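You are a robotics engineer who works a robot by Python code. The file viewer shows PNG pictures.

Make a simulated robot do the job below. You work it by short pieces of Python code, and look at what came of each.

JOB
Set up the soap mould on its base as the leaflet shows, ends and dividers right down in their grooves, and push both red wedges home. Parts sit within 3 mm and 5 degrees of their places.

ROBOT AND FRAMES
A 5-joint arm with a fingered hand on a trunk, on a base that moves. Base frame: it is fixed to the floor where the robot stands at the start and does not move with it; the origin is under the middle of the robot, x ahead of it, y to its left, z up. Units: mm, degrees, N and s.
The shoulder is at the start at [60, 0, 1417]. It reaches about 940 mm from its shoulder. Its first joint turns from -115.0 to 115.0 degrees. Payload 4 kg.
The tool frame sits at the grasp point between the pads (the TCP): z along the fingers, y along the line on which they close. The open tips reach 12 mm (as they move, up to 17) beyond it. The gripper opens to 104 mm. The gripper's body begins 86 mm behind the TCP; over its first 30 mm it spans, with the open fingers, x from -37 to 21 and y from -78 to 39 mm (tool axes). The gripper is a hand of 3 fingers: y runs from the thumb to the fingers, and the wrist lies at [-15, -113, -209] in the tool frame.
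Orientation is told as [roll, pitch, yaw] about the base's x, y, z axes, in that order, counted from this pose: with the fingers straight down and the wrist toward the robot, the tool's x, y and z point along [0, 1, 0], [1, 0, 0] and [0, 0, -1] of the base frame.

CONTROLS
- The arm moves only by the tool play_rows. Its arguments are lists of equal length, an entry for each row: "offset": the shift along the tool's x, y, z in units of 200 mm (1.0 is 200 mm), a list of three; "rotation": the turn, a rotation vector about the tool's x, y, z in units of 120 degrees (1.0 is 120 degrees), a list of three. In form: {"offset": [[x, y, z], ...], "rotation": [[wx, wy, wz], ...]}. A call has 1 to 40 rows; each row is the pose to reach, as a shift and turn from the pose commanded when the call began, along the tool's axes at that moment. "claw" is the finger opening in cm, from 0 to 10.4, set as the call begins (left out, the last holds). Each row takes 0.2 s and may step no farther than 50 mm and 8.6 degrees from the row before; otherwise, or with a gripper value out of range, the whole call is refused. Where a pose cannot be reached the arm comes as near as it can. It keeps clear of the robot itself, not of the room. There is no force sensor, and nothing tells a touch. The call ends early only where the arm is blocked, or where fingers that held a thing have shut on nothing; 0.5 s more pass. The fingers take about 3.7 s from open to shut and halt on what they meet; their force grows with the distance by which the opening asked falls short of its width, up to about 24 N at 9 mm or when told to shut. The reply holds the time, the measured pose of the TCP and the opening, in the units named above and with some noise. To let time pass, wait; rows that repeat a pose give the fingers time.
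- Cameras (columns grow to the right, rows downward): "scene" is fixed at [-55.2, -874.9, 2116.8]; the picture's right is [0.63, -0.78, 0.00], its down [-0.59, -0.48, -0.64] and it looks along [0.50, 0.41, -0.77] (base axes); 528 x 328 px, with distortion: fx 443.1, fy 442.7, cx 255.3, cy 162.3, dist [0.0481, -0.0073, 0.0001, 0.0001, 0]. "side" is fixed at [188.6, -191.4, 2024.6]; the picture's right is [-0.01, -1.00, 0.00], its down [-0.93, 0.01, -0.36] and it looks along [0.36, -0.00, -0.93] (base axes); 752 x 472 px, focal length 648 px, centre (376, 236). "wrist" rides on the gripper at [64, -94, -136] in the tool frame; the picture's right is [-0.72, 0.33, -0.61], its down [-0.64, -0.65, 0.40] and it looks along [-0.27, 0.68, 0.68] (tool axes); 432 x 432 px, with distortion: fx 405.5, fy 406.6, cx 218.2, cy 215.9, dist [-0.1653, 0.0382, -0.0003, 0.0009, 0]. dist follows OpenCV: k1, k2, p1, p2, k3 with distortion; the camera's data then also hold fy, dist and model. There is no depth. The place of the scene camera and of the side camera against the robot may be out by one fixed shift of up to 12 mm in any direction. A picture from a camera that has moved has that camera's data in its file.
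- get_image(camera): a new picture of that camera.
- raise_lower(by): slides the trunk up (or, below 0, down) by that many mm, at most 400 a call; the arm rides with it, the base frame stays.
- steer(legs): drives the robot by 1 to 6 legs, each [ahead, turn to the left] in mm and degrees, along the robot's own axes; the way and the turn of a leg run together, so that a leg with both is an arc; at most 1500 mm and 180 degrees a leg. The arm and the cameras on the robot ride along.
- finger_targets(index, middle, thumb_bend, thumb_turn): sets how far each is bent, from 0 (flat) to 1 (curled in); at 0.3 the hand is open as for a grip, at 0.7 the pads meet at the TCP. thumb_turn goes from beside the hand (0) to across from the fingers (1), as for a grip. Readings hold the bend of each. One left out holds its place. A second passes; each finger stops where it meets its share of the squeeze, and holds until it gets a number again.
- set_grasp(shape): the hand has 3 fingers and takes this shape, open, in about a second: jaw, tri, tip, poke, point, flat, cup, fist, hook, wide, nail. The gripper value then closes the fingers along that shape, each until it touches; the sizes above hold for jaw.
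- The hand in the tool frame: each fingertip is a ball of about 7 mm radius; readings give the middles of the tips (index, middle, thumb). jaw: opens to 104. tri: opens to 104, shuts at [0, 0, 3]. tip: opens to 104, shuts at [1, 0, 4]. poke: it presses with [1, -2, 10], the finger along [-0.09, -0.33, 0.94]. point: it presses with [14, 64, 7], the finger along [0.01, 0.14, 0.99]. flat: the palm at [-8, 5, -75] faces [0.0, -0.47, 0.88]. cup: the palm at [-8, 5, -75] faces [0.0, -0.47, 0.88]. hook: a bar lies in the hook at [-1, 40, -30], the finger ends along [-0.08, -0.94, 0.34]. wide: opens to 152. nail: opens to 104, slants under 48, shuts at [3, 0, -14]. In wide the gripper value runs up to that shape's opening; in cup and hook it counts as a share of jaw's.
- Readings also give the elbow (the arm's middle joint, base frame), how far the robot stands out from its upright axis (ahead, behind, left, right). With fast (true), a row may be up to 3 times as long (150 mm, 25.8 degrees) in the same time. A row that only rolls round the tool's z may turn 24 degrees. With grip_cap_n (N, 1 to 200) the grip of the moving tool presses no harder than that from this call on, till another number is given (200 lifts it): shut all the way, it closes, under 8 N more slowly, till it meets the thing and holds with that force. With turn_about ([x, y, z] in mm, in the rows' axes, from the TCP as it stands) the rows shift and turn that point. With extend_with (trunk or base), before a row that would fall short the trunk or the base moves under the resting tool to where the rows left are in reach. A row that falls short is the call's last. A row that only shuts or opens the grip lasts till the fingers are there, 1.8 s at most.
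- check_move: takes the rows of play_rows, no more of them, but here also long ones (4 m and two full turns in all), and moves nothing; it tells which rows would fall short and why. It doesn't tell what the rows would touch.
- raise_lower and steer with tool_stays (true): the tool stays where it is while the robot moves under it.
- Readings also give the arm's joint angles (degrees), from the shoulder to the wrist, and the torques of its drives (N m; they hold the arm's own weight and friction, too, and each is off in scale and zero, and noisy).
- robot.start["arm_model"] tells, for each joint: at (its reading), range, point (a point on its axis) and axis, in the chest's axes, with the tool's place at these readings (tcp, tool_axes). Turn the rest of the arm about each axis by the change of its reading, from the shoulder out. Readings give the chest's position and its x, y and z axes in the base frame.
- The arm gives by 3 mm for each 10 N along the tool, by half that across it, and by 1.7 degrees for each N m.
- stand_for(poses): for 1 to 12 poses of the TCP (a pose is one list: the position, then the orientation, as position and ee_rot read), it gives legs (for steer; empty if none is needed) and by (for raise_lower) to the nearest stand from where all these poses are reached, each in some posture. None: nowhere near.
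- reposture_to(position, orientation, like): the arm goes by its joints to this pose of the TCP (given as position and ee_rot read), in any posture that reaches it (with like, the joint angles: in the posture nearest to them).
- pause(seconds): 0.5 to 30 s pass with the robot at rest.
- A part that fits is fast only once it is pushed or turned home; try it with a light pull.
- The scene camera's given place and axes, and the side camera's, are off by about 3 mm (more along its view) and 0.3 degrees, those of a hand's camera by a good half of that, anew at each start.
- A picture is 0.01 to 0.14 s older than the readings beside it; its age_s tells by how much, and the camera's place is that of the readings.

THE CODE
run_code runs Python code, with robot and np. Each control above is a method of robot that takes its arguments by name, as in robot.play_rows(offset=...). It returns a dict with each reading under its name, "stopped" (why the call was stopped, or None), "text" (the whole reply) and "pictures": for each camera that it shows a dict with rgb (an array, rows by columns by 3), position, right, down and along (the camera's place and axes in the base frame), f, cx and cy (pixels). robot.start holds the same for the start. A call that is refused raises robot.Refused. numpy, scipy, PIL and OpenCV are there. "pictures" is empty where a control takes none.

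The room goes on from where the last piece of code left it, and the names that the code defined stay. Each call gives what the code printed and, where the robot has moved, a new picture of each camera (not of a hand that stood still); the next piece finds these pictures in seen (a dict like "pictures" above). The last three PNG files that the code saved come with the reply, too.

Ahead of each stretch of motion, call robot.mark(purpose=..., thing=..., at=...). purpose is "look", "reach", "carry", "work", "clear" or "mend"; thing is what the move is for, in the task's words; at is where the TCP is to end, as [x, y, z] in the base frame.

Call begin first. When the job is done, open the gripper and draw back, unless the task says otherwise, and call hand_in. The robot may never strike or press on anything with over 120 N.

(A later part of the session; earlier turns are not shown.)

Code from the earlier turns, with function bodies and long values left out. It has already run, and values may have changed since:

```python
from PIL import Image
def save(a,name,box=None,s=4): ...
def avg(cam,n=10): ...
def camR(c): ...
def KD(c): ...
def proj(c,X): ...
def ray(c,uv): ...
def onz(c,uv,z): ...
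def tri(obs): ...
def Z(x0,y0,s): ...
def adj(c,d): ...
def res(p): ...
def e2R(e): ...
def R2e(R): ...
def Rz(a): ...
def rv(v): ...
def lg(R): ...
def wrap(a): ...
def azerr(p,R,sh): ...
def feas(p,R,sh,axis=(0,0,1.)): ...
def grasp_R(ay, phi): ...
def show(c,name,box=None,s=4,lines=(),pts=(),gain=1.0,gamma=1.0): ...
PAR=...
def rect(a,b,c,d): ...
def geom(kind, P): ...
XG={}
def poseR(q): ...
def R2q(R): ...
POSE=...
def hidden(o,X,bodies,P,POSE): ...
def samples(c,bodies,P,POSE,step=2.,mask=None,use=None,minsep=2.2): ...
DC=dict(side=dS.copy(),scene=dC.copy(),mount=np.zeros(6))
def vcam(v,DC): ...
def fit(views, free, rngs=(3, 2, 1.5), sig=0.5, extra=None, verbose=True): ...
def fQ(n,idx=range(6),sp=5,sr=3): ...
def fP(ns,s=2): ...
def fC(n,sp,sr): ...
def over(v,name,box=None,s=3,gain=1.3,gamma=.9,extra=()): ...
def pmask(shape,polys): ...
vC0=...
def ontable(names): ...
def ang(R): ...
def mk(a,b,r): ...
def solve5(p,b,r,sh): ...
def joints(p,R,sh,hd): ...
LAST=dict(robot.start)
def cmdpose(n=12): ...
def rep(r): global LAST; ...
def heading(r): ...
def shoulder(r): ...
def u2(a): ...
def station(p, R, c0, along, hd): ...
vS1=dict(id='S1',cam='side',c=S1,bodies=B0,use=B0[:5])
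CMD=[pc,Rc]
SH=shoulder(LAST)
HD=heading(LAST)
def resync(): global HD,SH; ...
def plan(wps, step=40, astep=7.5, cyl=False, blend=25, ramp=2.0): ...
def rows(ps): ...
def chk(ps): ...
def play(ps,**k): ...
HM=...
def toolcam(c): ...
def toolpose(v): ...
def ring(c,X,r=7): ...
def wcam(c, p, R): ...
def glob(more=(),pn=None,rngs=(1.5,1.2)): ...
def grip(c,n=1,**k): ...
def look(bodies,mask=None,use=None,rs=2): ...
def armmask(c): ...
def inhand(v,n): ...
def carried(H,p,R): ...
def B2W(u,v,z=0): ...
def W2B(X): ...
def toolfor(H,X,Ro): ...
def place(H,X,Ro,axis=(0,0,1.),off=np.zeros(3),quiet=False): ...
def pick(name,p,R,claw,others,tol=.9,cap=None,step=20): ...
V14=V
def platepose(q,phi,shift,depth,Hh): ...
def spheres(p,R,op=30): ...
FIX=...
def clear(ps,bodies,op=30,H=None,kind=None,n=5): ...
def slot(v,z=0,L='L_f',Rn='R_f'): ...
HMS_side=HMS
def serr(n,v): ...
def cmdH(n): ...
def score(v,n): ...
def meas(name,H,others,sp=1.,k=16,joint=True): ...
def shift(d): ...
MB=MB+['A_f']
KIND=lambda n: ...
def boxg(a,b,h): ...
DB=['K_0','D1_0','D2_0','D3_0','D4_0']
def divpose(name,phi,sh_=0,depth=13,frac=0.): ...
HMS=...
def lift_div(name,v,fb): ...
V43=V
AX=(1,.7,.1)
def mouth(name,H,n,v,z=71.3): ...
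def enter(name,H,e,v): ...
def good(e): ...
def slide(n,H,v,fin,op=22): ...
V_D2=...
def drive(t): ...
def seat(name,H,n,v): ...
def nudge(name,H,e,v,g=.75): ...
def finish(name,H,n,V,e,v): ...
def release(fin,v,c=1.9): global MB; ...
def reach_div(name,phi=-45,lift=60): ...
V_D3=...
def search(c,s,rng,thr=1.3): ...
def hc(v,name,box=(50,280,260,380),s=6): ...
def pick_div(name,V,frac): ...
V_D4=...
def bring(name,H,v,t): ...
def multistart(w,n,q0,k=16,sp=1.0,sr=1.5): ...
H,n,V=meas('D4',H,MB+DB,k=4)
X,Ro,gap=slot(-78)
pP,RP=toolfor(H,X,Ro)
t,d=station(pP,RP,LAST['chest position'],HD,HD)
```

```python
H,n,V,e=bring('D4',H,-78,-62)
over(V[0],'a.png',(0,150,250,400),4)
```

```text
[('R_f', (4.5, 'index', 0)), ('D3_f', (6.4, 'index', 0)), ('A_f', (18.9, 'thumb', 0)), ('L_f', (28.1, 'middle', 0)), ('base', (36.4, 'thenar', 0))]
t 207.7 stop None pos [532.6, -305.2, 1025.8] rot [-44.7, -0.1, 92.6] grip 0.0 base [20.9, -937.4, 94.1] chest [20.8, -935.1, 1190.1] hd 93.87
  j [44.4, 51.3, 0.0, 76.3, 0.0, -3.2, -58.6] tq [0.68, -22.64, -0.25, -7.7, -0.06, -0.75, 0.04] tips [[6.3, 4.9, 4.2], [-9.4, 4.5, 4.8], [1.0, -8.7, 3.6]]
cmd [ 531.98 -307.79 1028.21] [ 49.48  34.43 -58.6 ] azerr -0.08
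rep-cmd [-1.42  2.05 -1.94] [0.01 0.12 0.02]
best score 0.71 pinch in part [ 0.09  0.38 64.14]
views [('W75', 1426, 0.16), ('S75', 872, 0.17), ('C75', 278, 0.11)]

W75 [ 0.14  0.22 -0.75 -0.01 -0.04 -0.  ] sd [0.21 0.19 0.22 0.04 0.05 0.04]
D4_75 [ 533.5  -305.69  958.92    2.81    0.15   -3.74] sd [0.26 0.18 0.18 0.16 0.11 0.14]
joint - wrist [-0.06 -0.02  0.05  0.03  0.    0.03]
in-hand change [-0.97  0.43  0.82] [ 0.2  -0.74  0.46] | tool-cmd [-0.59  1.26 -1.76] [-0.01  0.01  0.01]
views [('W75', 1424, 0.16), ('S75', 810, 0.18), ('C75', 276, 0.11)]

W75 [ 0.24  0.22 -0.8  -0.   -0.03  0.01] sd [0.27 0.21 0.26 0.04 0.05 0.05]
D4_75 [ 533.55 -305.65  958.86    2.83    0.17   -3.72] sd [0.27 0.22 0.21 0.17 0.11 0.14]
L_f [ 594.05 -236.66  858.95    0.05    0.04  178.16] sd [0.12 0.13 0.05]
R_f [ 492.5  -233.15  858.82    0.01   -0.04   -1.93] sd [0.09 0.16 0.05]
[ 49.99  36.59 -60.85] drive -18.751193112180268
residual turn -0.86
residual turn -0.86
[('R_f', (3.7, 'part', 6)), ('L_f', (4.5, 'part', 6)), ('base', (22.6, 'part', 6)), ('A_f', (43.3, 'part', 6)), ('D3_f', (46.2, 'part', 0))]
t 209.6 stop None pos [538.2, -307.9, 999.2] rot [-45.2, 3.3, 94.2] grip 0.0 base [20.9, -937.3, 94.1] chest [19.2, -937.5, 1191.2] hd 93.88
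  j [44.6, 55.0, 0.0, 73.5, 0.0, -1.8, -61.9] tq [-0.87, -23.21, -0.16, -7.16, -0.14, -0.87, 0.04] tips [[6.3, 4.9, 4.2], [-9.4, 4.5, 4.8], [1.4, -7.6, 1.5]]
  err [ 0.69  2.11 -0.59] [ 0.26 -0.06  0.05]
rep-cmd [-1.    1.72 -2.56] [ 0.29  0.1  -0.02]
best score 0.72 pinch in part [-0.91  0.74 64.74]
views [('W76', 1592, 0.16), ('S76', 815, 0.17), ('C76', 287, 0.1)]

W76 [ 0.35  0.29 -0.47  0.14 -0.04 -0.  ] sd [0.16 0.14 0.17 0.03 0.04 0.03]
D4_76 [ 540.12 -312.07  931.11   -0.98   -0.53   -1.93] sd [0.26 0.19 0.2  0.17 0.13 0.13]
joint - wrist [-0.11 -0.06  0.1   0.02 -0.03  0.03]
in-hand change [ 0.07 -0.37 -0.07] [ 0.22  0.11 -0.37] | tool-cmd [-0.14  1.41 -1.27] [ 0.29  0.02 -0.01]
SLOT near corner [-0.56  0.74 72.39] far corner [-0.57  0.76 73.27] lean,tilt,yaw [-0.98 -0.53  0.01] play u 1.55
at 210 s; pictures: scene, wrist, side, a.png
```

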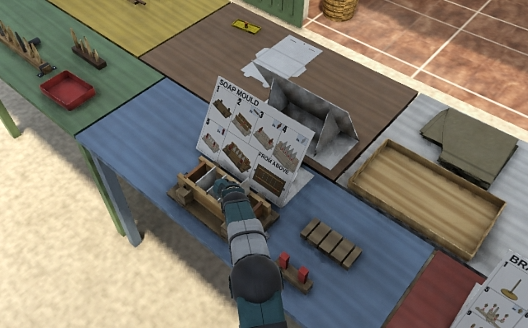

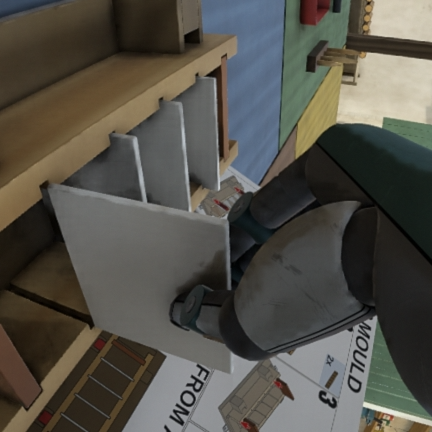

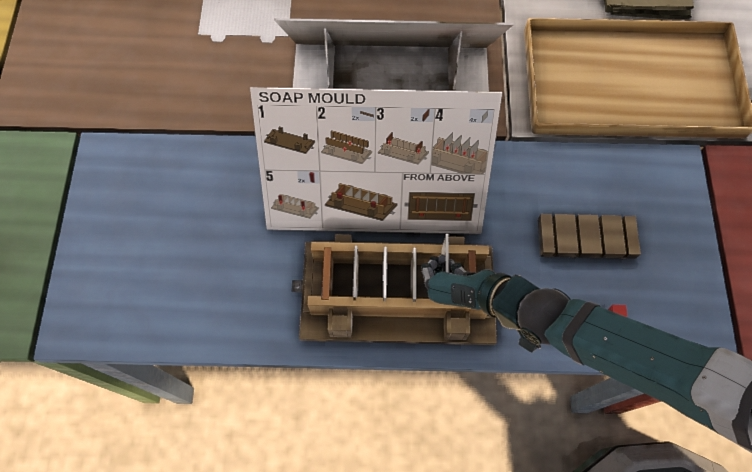

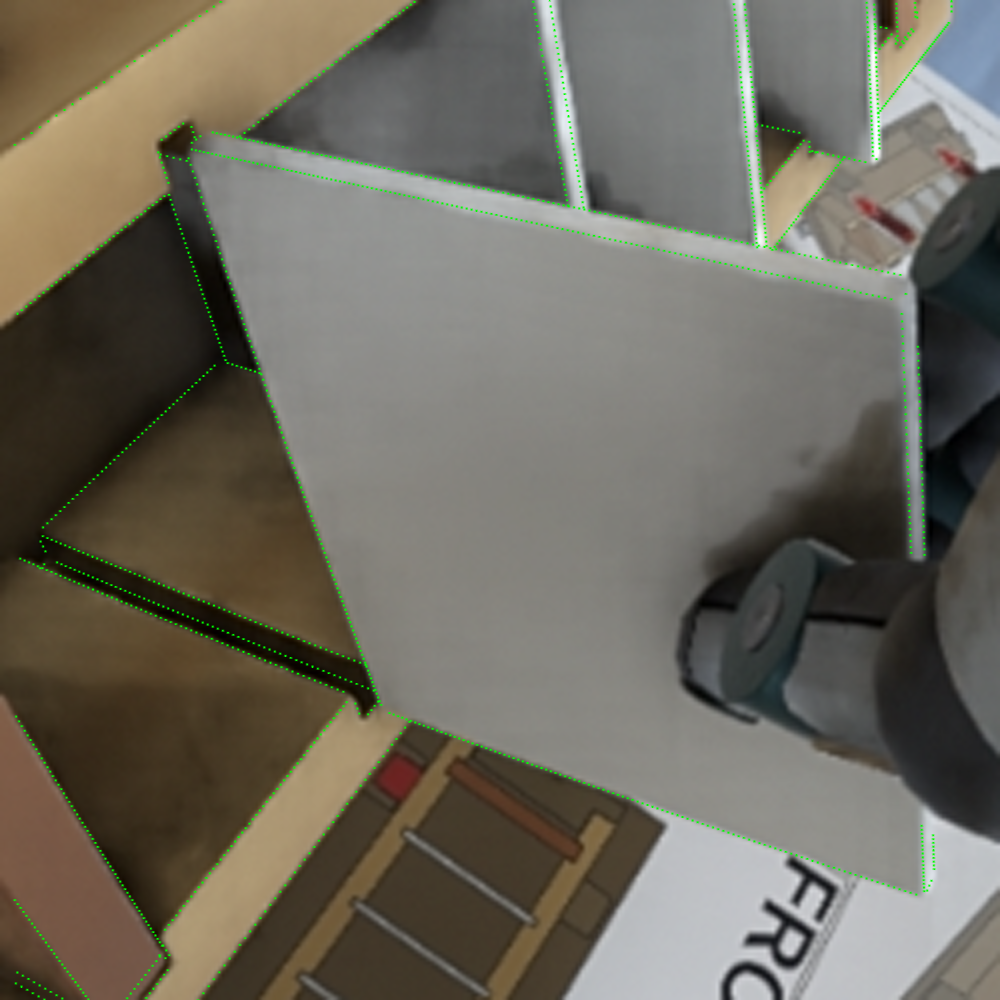

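```python
import inspect
robot.mark(purpose='carry',thing='divider 4',at=list(CMD[0]+[0,0,-71]))
H,n,V,e,ok=finish('D4',H,n,V,e,-78);print(ok,e)
```

```text
t 210.8 stop None pos [539.0, -309.1, 990.1] rot [-45.2, 3.3, 94.2] grip 0.0 base [20.9, -937.3, 94.1] chest [19.3, -937.4, 1191.2] hd 93.88
  j [44.7, 55.8, 0.0, 73.4, 0.0, -2.6, -62.0] tq [-0.36, -22.91, -0.14, -7.0, -0.09, -0.86, 0.05] tips [[6.3, 4.9, 4.2], [-9.4, 4.5, 4.8], [1.4, -7.6, 1.5]]
  err [ 1.1   1.58 -0.6 ] [ 0.26 -0.06  0.11]
rep-cmd [-0.4   1.96 -0.96] [0.21 0.06 0.  ]
best score 0.72 pinch in part [-0.9   0.63 64.59]
views [('W77', 1590, 0.16), ('S77', 817, 0.17), ('C77', 292, 0.09)]

W77 [ 0.19 -0.21 -1.02  0.14 -0.04 -0.01] sd [0.16 0.13 0.17 0.03 0.04 0.03]
D4_77 [ 540.72 -313.97  922.36   -1.91   -0.5    -1.81] sd [0.37 0.21 0.22 0.2  0.14 0.16]
joint - wrist [ 0.02  0.    0.01 -0.02 -0.03  0.  ]
in-hand change [-0.01 -0.78 -0.07] [ 0.5   0.14 -0.75] | tool-cmd [ 0.02  1.   -1.03] [ 0.25 -0.01 -0.01]
SLOT near corner [ 0.1  -1.24 63.67] far corner [ 0.09 -1.02 64.5 ] lean,tilt,yaw [-1.91 -0.5   0.13] play u 1.55
SLOT near corner [ 0.1  -1.24 63.67] far corner [ 0.09 -1.02 64.5 ] lean,tilt,yaw [-1.91 -0.5   0.13] play u 1.55
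[  0.21  -0.37 -63.69]
[('R_f', (4.5, 'index', 9)), ('D3_f', (6.6, 'index', 9)), ('A_f', (18.4, 'thumb', 9)), ('L_f', (29.0, 'middle', 9)), ('base', (37.7, 'thenar', 9))]
t 213.0 stop None pos [538.3, -309.4, 927.1] rot [-45.2, 3.3, 94.1] grip 0.0 base [20.9, -937.4, 94.1] chest [19.2, -937.8, 1191.2] hd 93.87
  j [44.7, 63.0, 0.0, 71.1, 0.0, -7.5, -62.0] tq [-1.9, -21.35, 0.02, -5.99, -0.1, -0.69, 0.1] tips [[6.3, 4.9, 4.2], [-11.5, 3.8, 2.7], [-0.2, -8.0, 1.9]]
  err [0.19 1.65 0.09] [ 0.26 -0.06  0.04]
rep-cmd [-1.16  0.86 -1.48] [ 0.36  0.02 -0.02]
views [('W78', 1296, 0.3)]

W78 [ 0.6   0.22 -0.54  0.17 -0.1   0.02] sd [0.1  0.06 0.09 0.02 0.03 0.03]
SLOT near corner [ 0.48 -1.43  0.51] far corner [ 0.47 -1.23  1.45] lean,tilt,yaw [-1.8  -0.57  0.12] play u 1.55
True [[ 0.1  -1.24 63.67]
 [ 0.09 -1.02 64.5 ]]
at 213 s; pictures: scene, wrist, side, a.png
```

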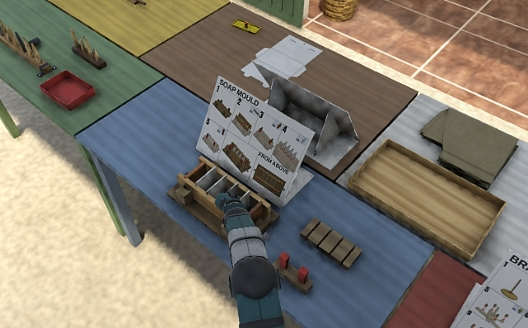

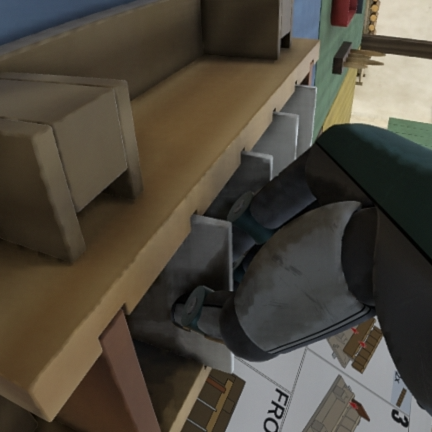

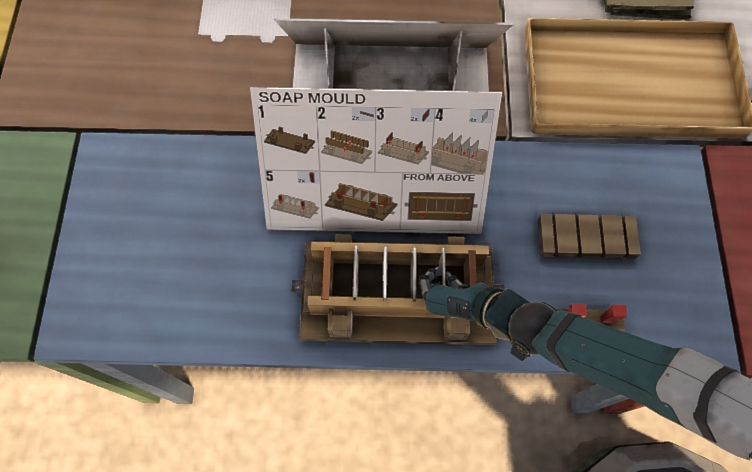

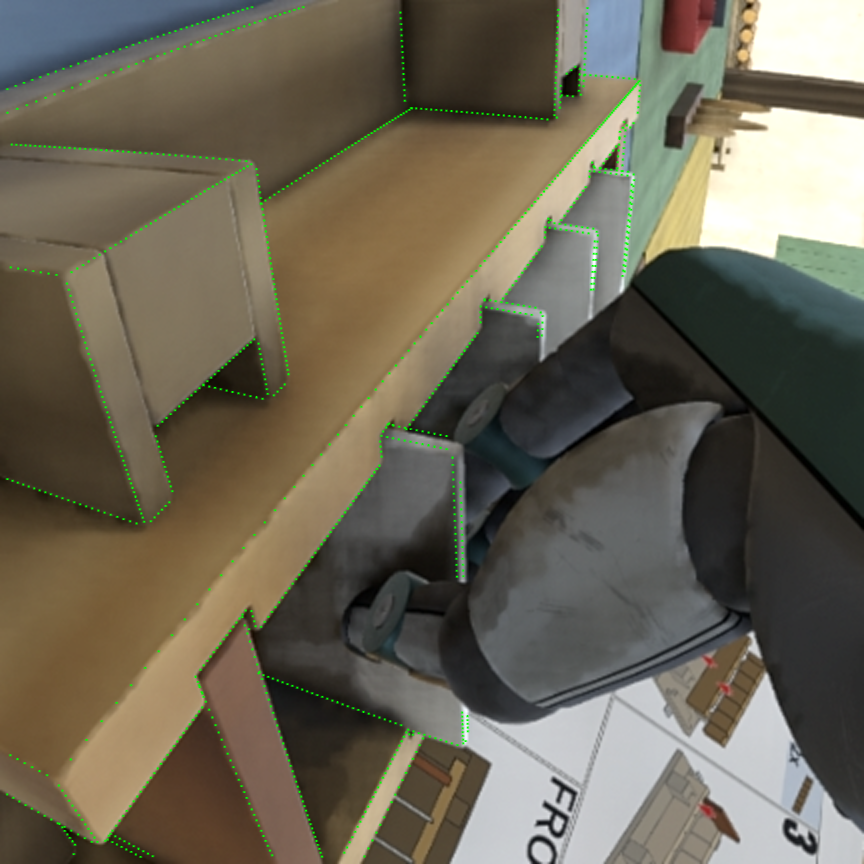

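```python
release('D4_f',-78,1.7)
print(MB)
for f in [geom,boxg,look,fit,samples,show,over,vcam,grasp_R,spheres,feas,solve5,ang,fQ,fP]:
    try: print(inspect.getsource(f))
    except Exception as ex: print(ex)
print(FIX);print(PAR);print(XG.keys());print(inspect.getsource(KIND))
```

```text
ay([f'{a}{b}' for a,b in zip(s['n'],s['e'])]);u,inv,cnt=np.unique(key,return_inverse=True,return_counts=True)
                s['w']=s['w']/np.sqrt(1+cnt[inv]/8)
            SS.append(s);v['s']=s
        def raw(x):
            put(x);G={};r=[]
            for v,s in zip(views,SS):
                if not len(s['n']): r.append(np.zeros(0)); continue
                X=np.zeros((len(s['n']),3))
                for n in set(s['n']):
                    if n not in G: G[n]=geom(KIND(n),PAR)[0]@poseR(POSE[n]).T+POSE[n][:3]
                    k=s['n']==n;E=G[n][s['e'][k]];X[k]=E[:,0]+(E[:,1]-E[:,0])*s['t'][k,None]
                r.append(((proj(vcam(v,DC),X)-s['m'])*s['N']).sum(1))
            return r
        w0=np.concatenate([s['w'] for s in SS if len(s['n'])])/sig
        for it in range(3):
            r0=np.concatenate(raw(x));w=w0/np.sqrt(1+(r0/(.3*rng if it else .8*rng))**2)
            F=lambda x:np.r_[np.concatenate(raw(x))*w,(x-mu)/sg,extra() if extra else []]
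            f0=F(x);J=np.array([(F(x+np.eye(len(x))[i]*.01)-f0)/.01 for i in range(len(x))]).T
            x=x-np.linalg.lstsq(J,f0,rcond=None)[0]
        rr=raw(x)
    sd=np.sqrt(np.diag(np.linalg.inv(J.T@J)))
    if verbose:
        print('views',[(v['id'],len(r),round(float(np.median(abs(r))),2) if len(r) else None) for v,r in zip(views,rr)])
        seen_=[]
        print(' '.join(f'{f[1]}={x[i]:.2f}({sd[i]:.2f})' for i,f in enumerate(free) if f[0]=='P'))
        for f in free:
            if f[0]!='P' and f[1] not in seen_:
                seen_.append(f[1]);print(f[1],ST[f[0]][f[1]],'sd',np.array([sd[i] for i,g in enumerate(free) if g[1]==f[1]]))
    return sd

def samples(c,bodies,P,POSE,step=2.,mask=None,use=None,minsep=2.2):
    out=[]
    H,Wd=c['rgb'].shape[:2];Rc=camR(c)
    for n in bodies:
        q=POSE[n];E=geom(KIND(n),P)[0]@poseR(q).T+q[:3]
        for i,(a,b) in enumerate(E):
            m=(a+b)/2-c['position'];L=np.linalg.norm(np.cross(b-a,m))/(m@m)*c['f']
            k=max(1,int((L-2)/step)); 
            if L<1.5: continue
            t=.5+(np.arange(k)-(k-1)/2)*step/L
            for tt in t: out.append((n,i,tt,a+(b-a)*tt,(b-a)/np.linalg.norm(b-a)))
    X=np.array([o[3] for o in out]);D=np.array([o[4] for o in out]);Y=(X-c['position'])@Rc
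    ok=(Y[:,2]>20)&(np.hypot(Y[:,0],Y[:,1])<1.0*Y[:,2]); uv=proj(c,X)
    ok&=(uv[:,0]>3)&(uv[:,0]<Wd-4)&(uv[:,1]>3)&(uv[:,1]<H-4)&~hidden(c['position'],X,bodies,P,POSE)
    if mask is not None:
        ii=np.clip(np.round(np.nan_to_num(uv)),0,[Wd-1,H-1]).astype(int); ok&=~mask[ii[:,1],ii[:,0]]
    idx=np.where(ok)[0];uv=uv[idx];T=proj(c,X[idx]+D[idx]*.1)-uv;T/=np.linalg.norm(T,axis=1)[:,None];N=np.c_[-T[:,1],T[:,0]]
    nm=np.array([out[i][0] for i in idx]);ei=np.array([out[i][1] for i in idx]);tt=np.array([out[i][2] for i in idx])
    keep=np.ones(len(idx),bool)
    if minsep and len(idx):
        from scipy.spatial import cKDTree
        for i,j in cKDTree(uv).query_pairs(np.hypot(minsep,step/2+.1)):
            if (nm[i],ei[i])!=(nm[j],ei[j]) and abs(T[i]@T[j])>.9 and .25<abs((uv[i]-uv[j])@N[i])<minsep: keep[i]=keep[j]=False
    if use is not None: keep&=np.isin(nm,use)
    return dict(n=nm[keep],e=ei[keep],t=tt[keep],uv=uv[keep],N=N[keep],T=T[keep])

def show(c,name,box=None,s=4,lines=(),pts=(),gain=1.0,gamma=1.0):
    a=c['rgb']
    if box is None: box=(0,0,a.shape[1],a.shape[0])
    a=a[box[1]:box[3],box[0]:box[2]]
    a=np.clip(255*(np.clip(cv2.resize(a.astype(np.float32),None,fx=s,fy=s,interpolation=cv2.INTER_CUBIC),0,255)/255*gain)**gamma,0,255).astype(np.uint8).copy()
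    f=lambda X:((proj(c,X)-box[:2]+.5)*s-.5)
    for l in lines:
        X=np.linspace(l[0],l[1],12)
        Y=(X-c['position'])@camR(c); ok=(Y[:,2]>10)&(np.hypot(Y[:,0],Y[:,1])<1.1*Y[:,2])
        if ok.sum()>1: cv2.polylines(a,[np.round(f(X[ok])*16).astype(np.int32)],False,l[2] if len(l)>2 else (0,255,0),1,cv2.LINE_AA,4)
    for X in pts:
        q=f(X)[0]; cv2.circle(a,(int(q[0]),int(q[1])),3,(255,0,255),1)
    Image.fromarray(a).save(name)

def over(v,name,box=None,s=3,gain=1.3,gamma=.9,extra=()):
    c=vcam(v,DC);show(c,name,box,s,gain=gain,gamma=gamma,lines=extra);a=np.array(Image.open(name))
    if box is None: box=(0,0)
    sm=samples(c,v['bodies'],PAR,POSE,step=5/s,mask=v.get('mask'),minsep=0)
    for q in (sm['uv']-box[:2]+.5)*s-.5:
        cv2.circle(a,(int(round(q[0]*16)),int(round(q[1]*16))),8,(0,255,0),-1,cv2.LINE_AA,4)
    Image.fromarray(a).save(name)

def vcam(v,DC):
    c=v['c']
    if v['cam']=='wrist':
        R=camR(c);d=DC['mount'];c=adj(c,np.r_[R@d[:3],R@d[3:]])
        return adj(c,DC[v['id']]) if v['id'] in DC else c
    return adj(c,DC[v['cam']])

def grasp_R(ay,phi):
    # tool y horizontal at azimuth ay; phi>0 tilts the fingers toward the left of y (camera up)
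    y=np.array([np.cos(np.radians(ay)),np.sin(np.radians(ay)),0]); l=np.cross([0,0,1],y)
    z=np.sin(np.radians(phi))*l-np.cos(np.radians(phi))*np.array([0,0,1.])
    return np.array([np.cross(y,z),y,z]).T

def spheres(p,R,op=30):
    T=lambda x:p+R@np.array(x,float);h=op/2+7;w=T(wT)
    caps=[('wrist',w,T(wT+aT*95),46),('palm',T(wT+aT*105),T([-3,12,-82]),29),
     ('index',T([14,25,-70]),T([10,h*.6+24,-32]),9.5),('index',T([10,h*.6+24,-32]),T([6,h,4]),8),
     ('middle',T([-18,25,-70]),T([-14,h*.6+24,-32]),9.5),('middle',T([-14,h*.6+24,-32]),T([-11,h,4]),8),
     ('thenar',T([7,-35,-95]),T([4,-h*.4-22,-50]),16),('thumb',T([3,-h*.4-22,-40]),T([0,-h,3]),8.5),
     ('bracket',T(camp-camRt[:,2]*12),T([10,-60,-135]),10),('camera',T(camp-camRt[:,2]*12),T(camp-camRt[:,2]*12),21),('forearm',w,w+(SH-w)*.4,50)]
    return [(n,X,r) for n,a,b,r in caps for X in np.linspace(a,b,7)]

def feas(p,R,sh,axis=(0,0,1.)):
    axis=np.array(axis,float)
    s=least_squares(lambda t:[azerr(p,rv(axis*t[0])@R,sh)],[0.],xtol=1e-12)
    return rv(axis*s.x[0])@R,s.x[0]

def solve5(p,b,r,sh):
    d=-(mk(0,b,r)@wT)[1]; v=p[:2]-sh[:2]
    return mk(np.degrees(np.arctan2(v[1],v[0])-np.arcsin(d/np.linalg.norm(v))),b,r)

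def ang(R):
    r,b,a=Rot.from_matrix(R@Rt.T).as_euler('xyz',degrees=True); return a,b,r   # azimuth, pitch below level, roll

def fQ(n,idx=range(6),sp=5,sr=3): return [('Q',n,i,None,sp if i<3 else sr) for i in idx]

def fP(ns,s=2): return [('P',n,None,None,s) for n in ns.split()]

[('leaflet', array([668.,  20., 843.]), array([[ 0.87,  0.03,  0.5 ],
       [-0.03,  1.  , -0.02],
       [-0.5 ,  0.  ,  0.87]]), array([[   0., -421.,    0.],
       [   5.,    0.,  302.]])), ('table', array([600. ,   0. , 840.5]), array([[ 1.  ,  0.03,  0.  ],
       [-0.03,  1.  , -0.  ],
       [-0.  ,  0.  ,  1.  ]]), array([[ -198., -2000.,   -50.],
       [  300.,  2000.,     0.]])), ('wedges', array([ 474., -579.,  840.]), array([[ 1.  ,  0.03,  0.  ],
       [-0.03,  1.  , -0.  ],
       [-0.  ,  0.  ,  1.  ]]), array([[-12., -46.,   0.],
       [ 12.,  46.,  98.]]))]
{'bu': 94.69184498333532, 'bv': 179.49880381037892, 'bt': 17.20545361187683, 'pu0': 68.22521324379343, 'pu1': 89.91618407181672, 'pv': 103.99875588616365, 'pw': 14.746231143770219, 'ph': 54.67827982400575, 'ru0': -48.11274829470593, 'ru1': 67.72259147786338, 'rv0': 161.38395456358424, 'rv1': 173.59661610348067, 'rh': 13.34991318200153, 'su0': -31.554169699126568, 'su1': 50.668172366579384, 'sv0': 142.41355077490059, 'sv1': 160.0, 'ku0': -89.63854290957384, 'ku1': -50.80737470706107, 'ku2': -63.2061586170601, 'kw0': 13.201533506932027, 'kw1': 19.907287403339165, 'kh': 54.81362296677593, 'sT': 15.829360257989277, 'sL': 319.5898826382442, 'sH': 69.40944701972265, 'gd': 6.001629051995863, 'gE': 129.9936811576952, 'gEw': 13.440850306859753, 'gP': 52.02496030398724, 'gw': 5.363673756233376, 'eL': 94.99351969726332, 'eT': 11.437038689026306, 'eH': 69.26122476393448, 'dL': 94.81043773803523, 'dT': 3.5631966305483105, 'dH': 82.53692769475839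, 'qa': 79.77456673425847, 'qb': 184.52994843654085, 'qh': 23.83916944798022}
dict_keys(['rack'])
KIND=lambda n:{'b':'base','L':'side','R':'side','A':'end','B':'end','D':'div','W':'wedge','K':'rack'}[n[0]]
at 214 s; pictures: scene, wrist, side
```

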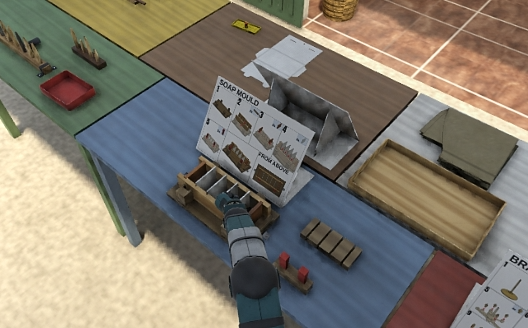

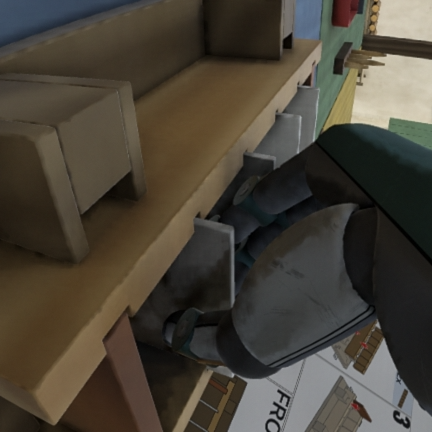

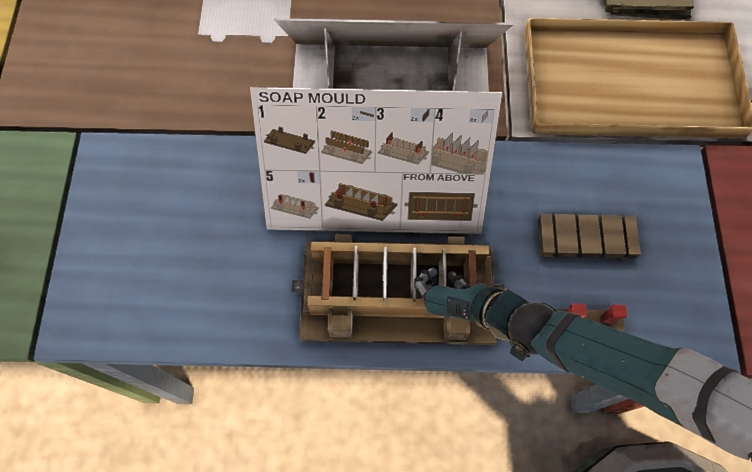

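```python
serr('D4_f',-78);print(MB)
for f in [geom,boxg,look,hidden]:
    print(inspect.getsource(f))
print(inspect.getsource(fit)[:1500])
Xw=np.array([[474,-543,840.],[474,-543,940],[472,-613,840],[472,-613,940]])
for nm,v in dict(V14=V14[0],V43=V43[0],D2=V_D2[0],D3=V_D3[0],D4=V_D4[0],S1=vS1,C0=vC0).items():
    c=vcam(v,DC);print(nm,v['id'],c['position'],proj(c,Xw).round().tolist())
```

```text
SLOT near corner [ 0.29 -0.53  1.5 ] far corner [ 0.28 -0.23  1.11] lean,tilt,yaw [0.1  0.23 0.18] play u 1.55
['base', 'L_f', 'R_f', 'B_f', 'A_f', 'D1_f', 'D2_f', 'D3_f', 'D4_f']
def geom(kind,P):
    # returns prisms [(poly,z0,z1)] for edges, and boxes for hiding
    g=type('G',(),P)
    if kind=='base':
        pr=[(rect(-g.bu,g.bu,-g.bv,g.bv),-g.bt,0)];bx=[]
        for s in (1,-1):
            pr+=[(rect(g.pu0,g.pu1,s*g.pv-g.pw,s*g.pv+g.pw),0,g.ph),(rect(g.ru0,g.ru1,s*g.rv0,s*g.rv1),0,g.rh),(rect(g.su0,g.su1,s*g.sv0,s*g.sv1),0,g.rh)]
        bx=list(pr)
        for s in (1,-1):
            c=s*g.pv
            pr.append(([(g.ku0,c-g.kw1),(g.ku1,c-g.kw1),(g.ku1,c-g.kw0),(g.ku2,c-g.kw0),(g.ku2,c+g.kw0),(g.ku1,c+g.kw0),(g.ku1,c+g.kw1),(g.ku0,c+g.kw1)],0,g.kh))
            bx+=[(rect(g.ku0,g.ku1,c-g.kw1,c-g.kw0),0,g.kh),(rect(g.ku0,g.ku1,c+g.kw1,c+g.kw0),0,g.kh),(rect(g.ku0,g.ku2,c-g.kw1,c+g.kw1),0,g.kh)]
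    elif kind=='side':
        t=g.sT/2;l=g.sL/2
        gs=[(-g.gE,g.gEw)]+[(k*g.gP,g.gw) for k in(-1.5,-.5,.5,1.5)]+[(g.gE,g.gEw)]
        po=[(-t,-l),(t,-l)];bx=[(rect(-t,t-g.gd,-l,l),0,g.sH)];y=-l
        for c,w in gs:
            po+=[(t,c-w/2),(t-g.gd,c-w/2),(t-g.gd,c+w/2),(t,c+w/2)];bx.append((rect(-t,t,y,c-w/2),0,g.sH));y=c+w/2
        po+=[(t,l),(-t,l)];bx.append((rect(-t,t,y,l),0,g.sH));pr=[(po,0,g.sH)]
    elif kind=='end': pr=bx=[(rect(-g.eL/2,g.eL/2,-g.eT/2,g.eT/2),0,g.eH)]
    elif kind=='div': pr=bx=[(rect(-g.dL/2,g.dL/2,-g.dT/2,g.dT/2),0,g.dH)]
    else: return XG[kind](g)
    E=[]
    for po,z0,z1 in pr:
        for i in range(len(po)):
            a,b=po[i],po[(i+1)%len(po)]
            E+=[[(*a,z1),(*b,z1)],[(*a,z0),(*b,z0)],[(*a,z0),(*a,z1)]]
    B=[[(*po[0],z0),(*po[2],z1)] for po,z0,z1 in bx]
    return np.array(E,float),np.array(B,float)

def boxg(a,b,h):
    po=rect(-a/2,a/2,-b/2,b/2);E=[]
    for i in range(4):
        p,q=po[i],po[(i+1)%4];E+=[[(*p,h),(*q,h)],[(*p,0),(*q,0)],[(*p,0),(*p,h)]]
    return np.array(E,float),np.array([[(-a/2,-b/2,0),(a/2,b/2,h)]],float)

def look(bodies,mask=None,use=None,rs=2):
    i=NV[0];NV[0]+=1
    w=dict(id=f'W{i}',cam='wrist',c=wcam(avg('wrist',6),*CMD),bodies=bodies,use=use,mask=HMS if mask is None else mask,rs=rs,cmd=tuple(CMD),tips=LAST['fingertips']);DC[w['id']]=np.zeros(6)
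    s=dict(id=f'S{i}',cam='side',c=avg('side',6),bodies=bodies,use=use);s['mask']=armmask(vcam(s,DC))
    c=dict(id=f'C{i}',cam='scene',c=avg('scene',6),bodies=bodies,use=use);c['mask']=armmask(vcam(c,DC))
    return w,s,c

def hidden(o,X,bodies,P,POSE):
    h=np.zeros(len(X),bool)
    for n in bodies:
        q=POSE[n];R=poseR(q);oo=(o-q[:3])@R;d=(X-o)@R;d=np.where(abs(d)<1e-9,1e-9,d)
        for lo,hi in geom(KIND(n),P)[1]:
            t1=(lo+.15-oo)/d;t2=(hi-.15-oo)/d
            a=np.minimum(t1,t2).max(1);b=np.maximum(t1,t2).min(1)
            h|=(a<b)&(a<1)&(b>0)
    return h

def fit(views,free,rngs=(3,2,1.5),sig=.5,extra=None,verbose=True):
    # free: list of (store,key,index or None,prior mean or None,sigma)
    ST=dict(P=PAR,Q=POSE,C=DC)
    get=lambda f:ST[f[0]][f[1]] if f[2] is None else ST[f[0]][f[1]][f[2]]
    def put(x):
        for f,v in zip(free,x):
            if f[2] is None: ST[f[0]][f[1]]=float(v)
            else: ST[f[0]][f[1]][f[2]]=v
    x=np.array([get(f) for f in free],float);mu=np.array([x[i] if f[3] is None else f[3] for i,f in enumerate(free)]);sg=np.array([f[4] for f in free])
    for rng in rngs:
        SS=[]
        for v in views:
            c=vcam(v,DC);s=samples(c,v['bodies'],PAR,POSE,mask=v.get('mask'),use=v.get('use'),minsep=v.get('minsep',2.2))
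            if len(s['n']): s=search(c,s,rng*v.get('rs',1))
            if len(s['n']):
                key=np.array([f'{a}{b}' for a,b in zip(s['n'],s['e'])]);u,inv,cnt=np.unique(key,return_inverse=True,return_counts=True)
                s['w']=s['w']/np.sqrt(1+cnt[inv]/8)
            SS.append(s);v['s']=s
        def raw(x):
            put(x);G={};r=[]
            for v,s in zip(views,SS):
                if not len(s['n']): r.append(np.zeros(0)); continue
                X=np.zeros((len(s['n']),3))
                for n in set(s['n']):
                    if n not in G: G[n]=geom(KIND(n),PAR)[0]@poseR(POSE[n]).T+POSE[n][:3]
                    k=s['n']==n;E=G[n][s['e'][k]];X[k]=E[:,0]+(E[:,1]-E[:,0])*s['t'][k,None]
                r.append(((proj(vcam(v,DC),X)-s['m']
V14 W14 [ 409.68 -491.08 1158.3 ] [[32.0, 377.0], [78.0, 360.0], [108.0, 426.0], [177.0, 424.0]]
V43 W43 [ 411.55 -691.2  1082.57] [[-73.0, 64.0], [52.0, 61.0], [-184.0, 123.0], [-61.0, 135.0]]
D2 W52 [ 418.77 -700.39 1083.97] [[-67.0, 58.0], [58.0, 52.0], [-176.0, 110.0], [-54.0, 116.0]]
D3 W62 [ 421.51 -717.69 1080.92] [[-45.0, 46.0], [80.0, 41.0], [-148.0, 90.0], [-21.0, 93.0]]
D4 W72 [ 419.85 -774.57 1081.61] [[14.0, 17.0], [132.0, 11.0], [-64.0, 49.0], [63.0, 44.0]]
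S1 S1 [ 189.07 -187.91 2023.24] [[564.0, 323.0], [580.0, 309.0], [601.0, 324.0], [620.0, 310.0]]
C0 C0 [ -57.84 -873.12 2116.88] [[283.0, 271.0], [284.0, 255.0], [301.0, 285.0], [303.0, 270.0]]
at 214 s; pictures: none, as the robot has not moved
```

```python
show(vcam(V14[0],DC),'a.png',(0,300,220,432),5,gain=1.5)
show(vcam(V_D4[0],DC),'b.png',(0,0,180,110),6,gain=1.5)
ims=[]
for v,b in[(V43[0],(0,20,110,100)),(V_D3[0],(0,0,110,80)),(vS1,(540,280,650,360))]:
    show(vcam(v,DC),'c.png',b,6,gain=1.5);ims.append(np.array(Image.open('c.png')))
show(vcam(vC0,DC),'c.png',(268,250,323,290),12,gain=1.5);ims.append(np.array(Image.open('c.png')))
Image.fromarray(np.vstack([np.hstack(ims[:2]),np.hstack(ims[2:])])).save('c.png')
```

```text
at 214 s; pictures: a.png, b.png, c.png
```

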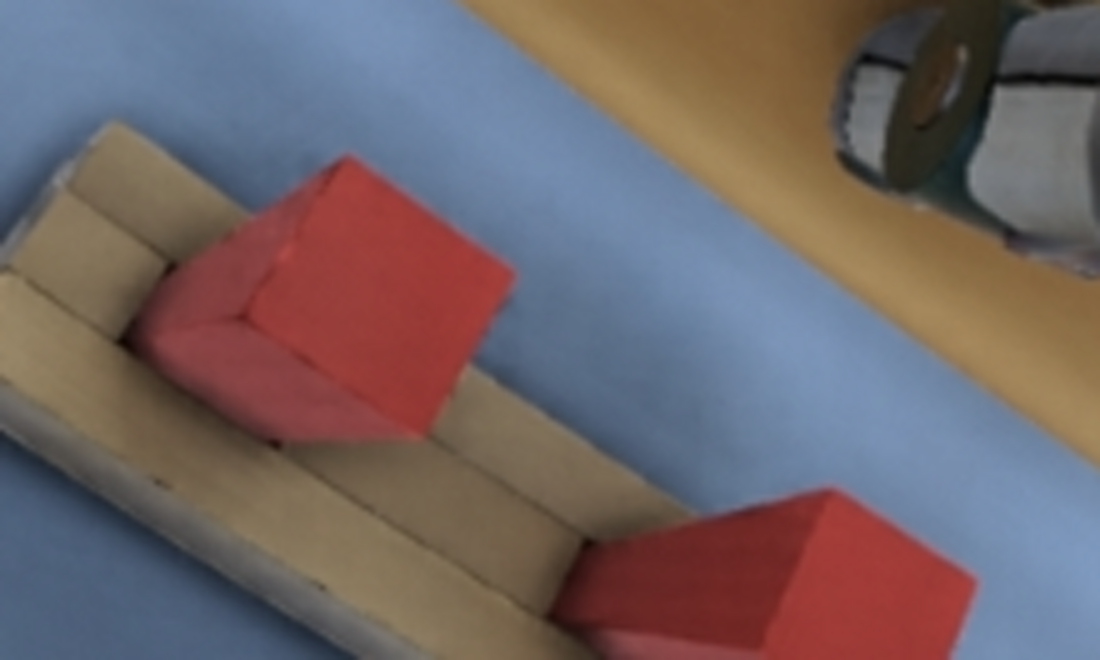

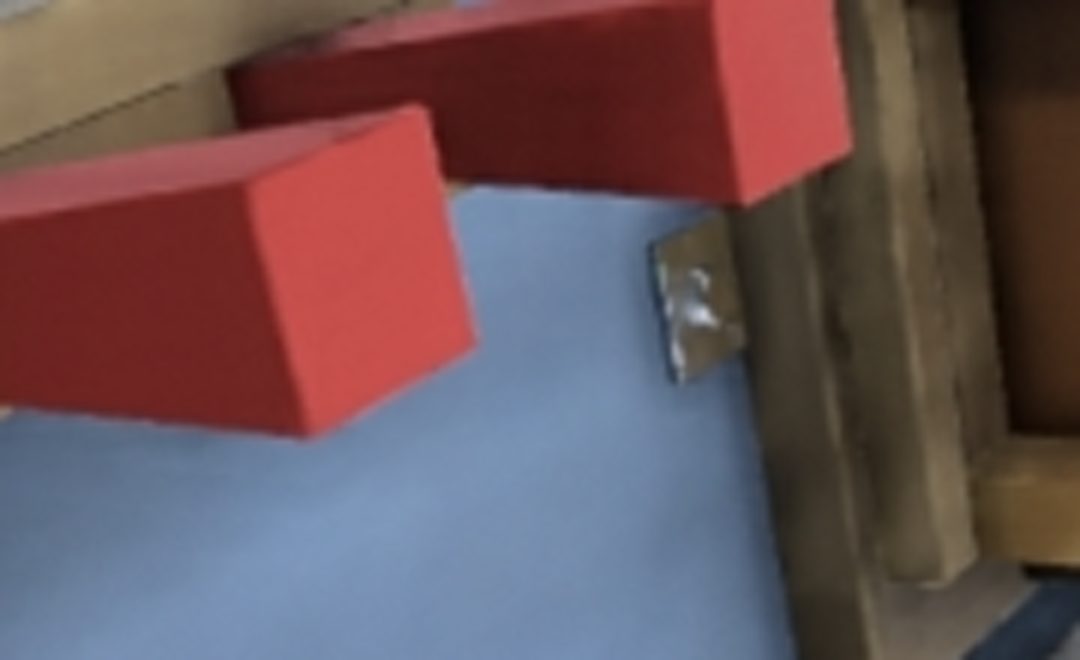

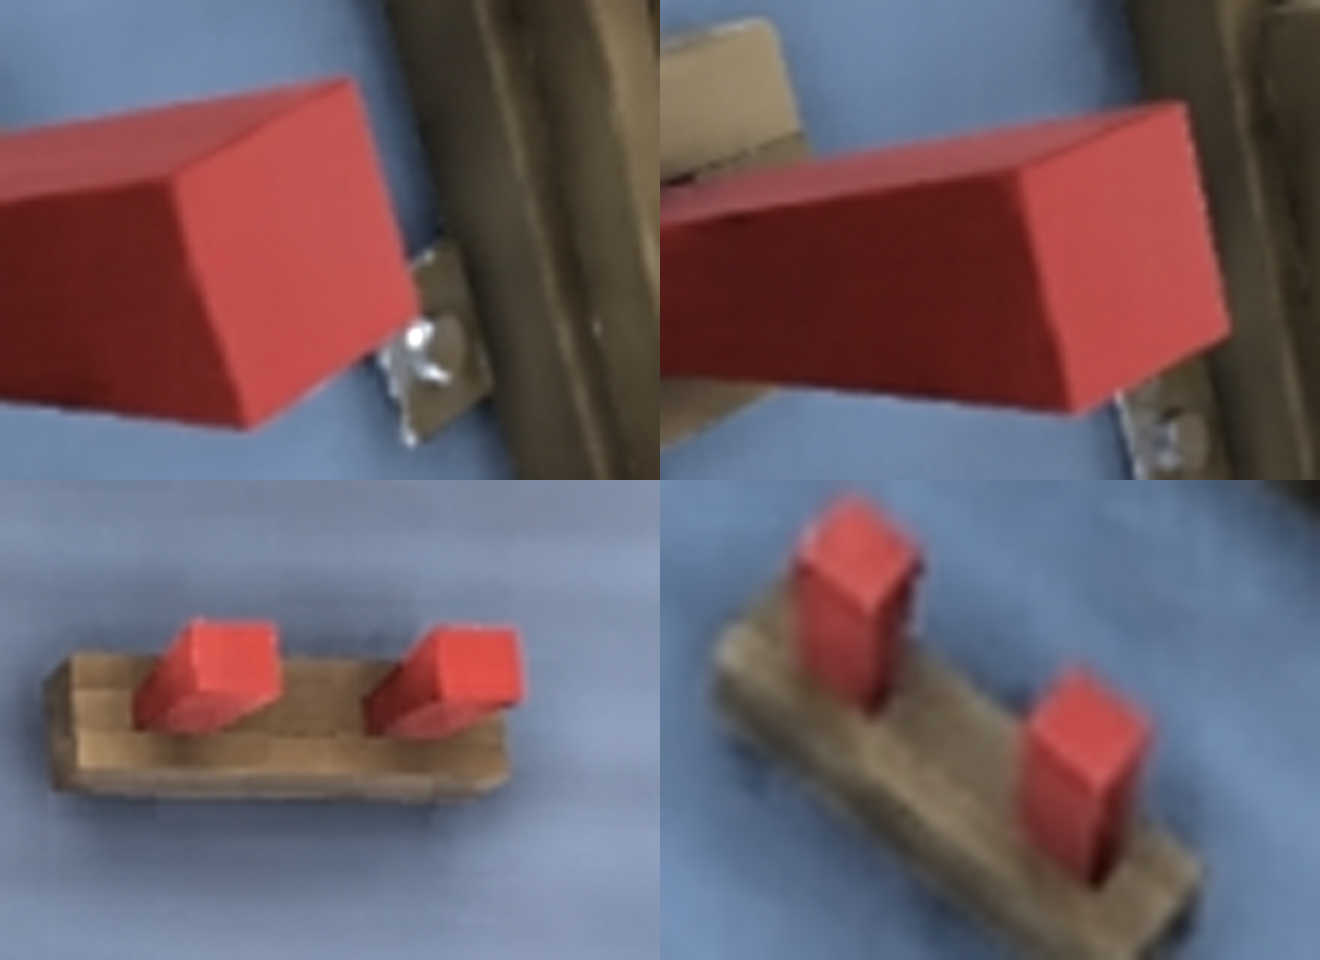

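```python
KIND=lambda n:{'b':'base','L':'side','R':'side','A':'end','B':'end','D':'div','W':'wedge','K':'rack','J':'wrack'}[n[0]]
def wedgeg(g):
    ta,tb=np.tan(np.radians(g.wa)),np.tan(np.radians(g.wb));h=g.ww/2
    top=[(-g.wt/2,-h,0),(g.wt/2,-h,0),(g.wt/2,h,0),(-g.wt/2,h,0)]
    x0,x1=-g.wt/2+tb*g.wl,g.wt/2-ta*g.wl
    bot=[(x0,-h,-g.wl),(x1,-h,-g.wl),(x1,h,-g.wl),(x0,h,-g.wl)];E=[]
    for i in range(4): E+=[[top[i],top[(i+1)%4]],[bot[i],bot[(i+1)%4]],[top[i],bot[i]]]
    B=[[(-g.wt/2+max(tb,0)*z,-h,-z),(g.wt/2-max(ta,0)*z,h,0)] for z in np.linspace(0,g.wl,16)[1:]]
    return np.array(E,float),np.array(B,float)
XG['wedge']=wedgeg;XG['wrack']=lambda g:boxg(g.ja,g.jb,g.jh)
PAR.update(wt=21.3,ww=22.,wl=90.,wa=3.,wb=4.,ja=38.,jb=135.,jh=24.)
POSE['W1_0']=np.array([474.8,-542.6,938.3,-1.5,4.,-3.]);POSE['W2_0']=np.array([472.1,-612,938.8,-2.,4.,-3.])
cs=vcam(vS1,DC)
for q in [(72,655-480),(78,768-480),(505,772-480)]:
    print(onz(cs,(np.array(q)+.5)/6-.5+[540,280],865))
```

```text
[ 495.07 -516.06  865.  ]
[ 459.86 -514.09  865.  ]
[ 457.55 -643.44  865.  ]
at 214 s; pictures: none, as the robot has not moved
```

```python
POSE['J_0']=np.array([476,-579.5,841,0,0,-1.5]);PAR.update(ja=36.,jb=129.)
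WB=['W1_0','W2_0','J_0']
VW=[dict(v,bodies=WB,use=None) for v in (V14[0],V43[0],V_D2[0],V_D3[0],V_D4[0],vS1,vC0)]
VW[0]['mask']=HMS_side
fr=fQ('W1_0')+fQ('W2_0')+fQ('J_0',[0,1,5])+fP('wt ww wa wb ja jb jh',3)
for v in VW[:5]: fr+=fC(v['id'],.7,.1)
fit(VW,fr,rngs=(3,2,1.5,1))
over(VW[0],'a.png',(0,300,220,432),5);over(VW[4],'b.png',(0,0,180,110),6)
ims=[]
for v,b,s in[(VW[1],(0,20,110,100),6),(VW[3],(0,0,110,80),6),(VW[5],(540,280,650,360),6),(VW[6],(268,250,323,290),12)]:
    over(v,'c.png',b,s);ims.append(np.array(Image.open('c.png')))
Image.fromarray(np.vstack([np.hstack(ims[:2]),np.hstack(ims[2:])])).save('c.png')
```

```text
views [('W14', 283, 0.16), ('W43', 98, 0.12), ('W52', 108, 0.14), ('W62', 162, 0.13), ('W72', 186, 0.12), ('S1', 166, 0.22), ('C0', 87, 0.19)]
wt=21.01(0.11) ww=23.61(0.14) wa=4.10(0.48) wb=4.80(0.55) ja=36.00(0.23) jb=129.80(0.61) jh=32.13(0.53)
W1_0 [ 474.76 -542.37  937.76    0.43    0.34   -1.88] sd [0.2  0.22 0.38 0.3  0.51 0.24]
W2_0 [ 472.62 -612.23  937.7     0.01    0.53   -1.74] sd [0.2  0.24 0.39 0.39 0.54 0.35]
J_0 [ 473.84 -577.07  841.      0.      0.     -1.4 ] sd [0.21 0.3  0.19]
W14 [-0.22 -0.16  0.09 -0.01  0.04  0.01] sd [0.41 0.43 0.54 0.08 0.08 0.08]
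W43 [-0.    0.18  0.18  0.02  0.    0.01] sd [0.4  0.5  0.51 0.09 0.09 0.09]
W52 [-0.28 -0.35 -0.32 -0.05  0.03  0.01] sd [0.39 0.52 0.51 0.09 0.09 0.09]
W62 [-0.16 -0.24 -0.54 -0.06 -0.   -0.01] sd [0.38 0.49 0.5  0.08 0.09 0.09]
W72 [-0.09  0.08 -0.28 -0.01 -0.01 -0.02] sd [0.39 0.54 0.49 0.08 0.09 0.08]
at 214 s; pictures: a.png, b.png, c.png
```

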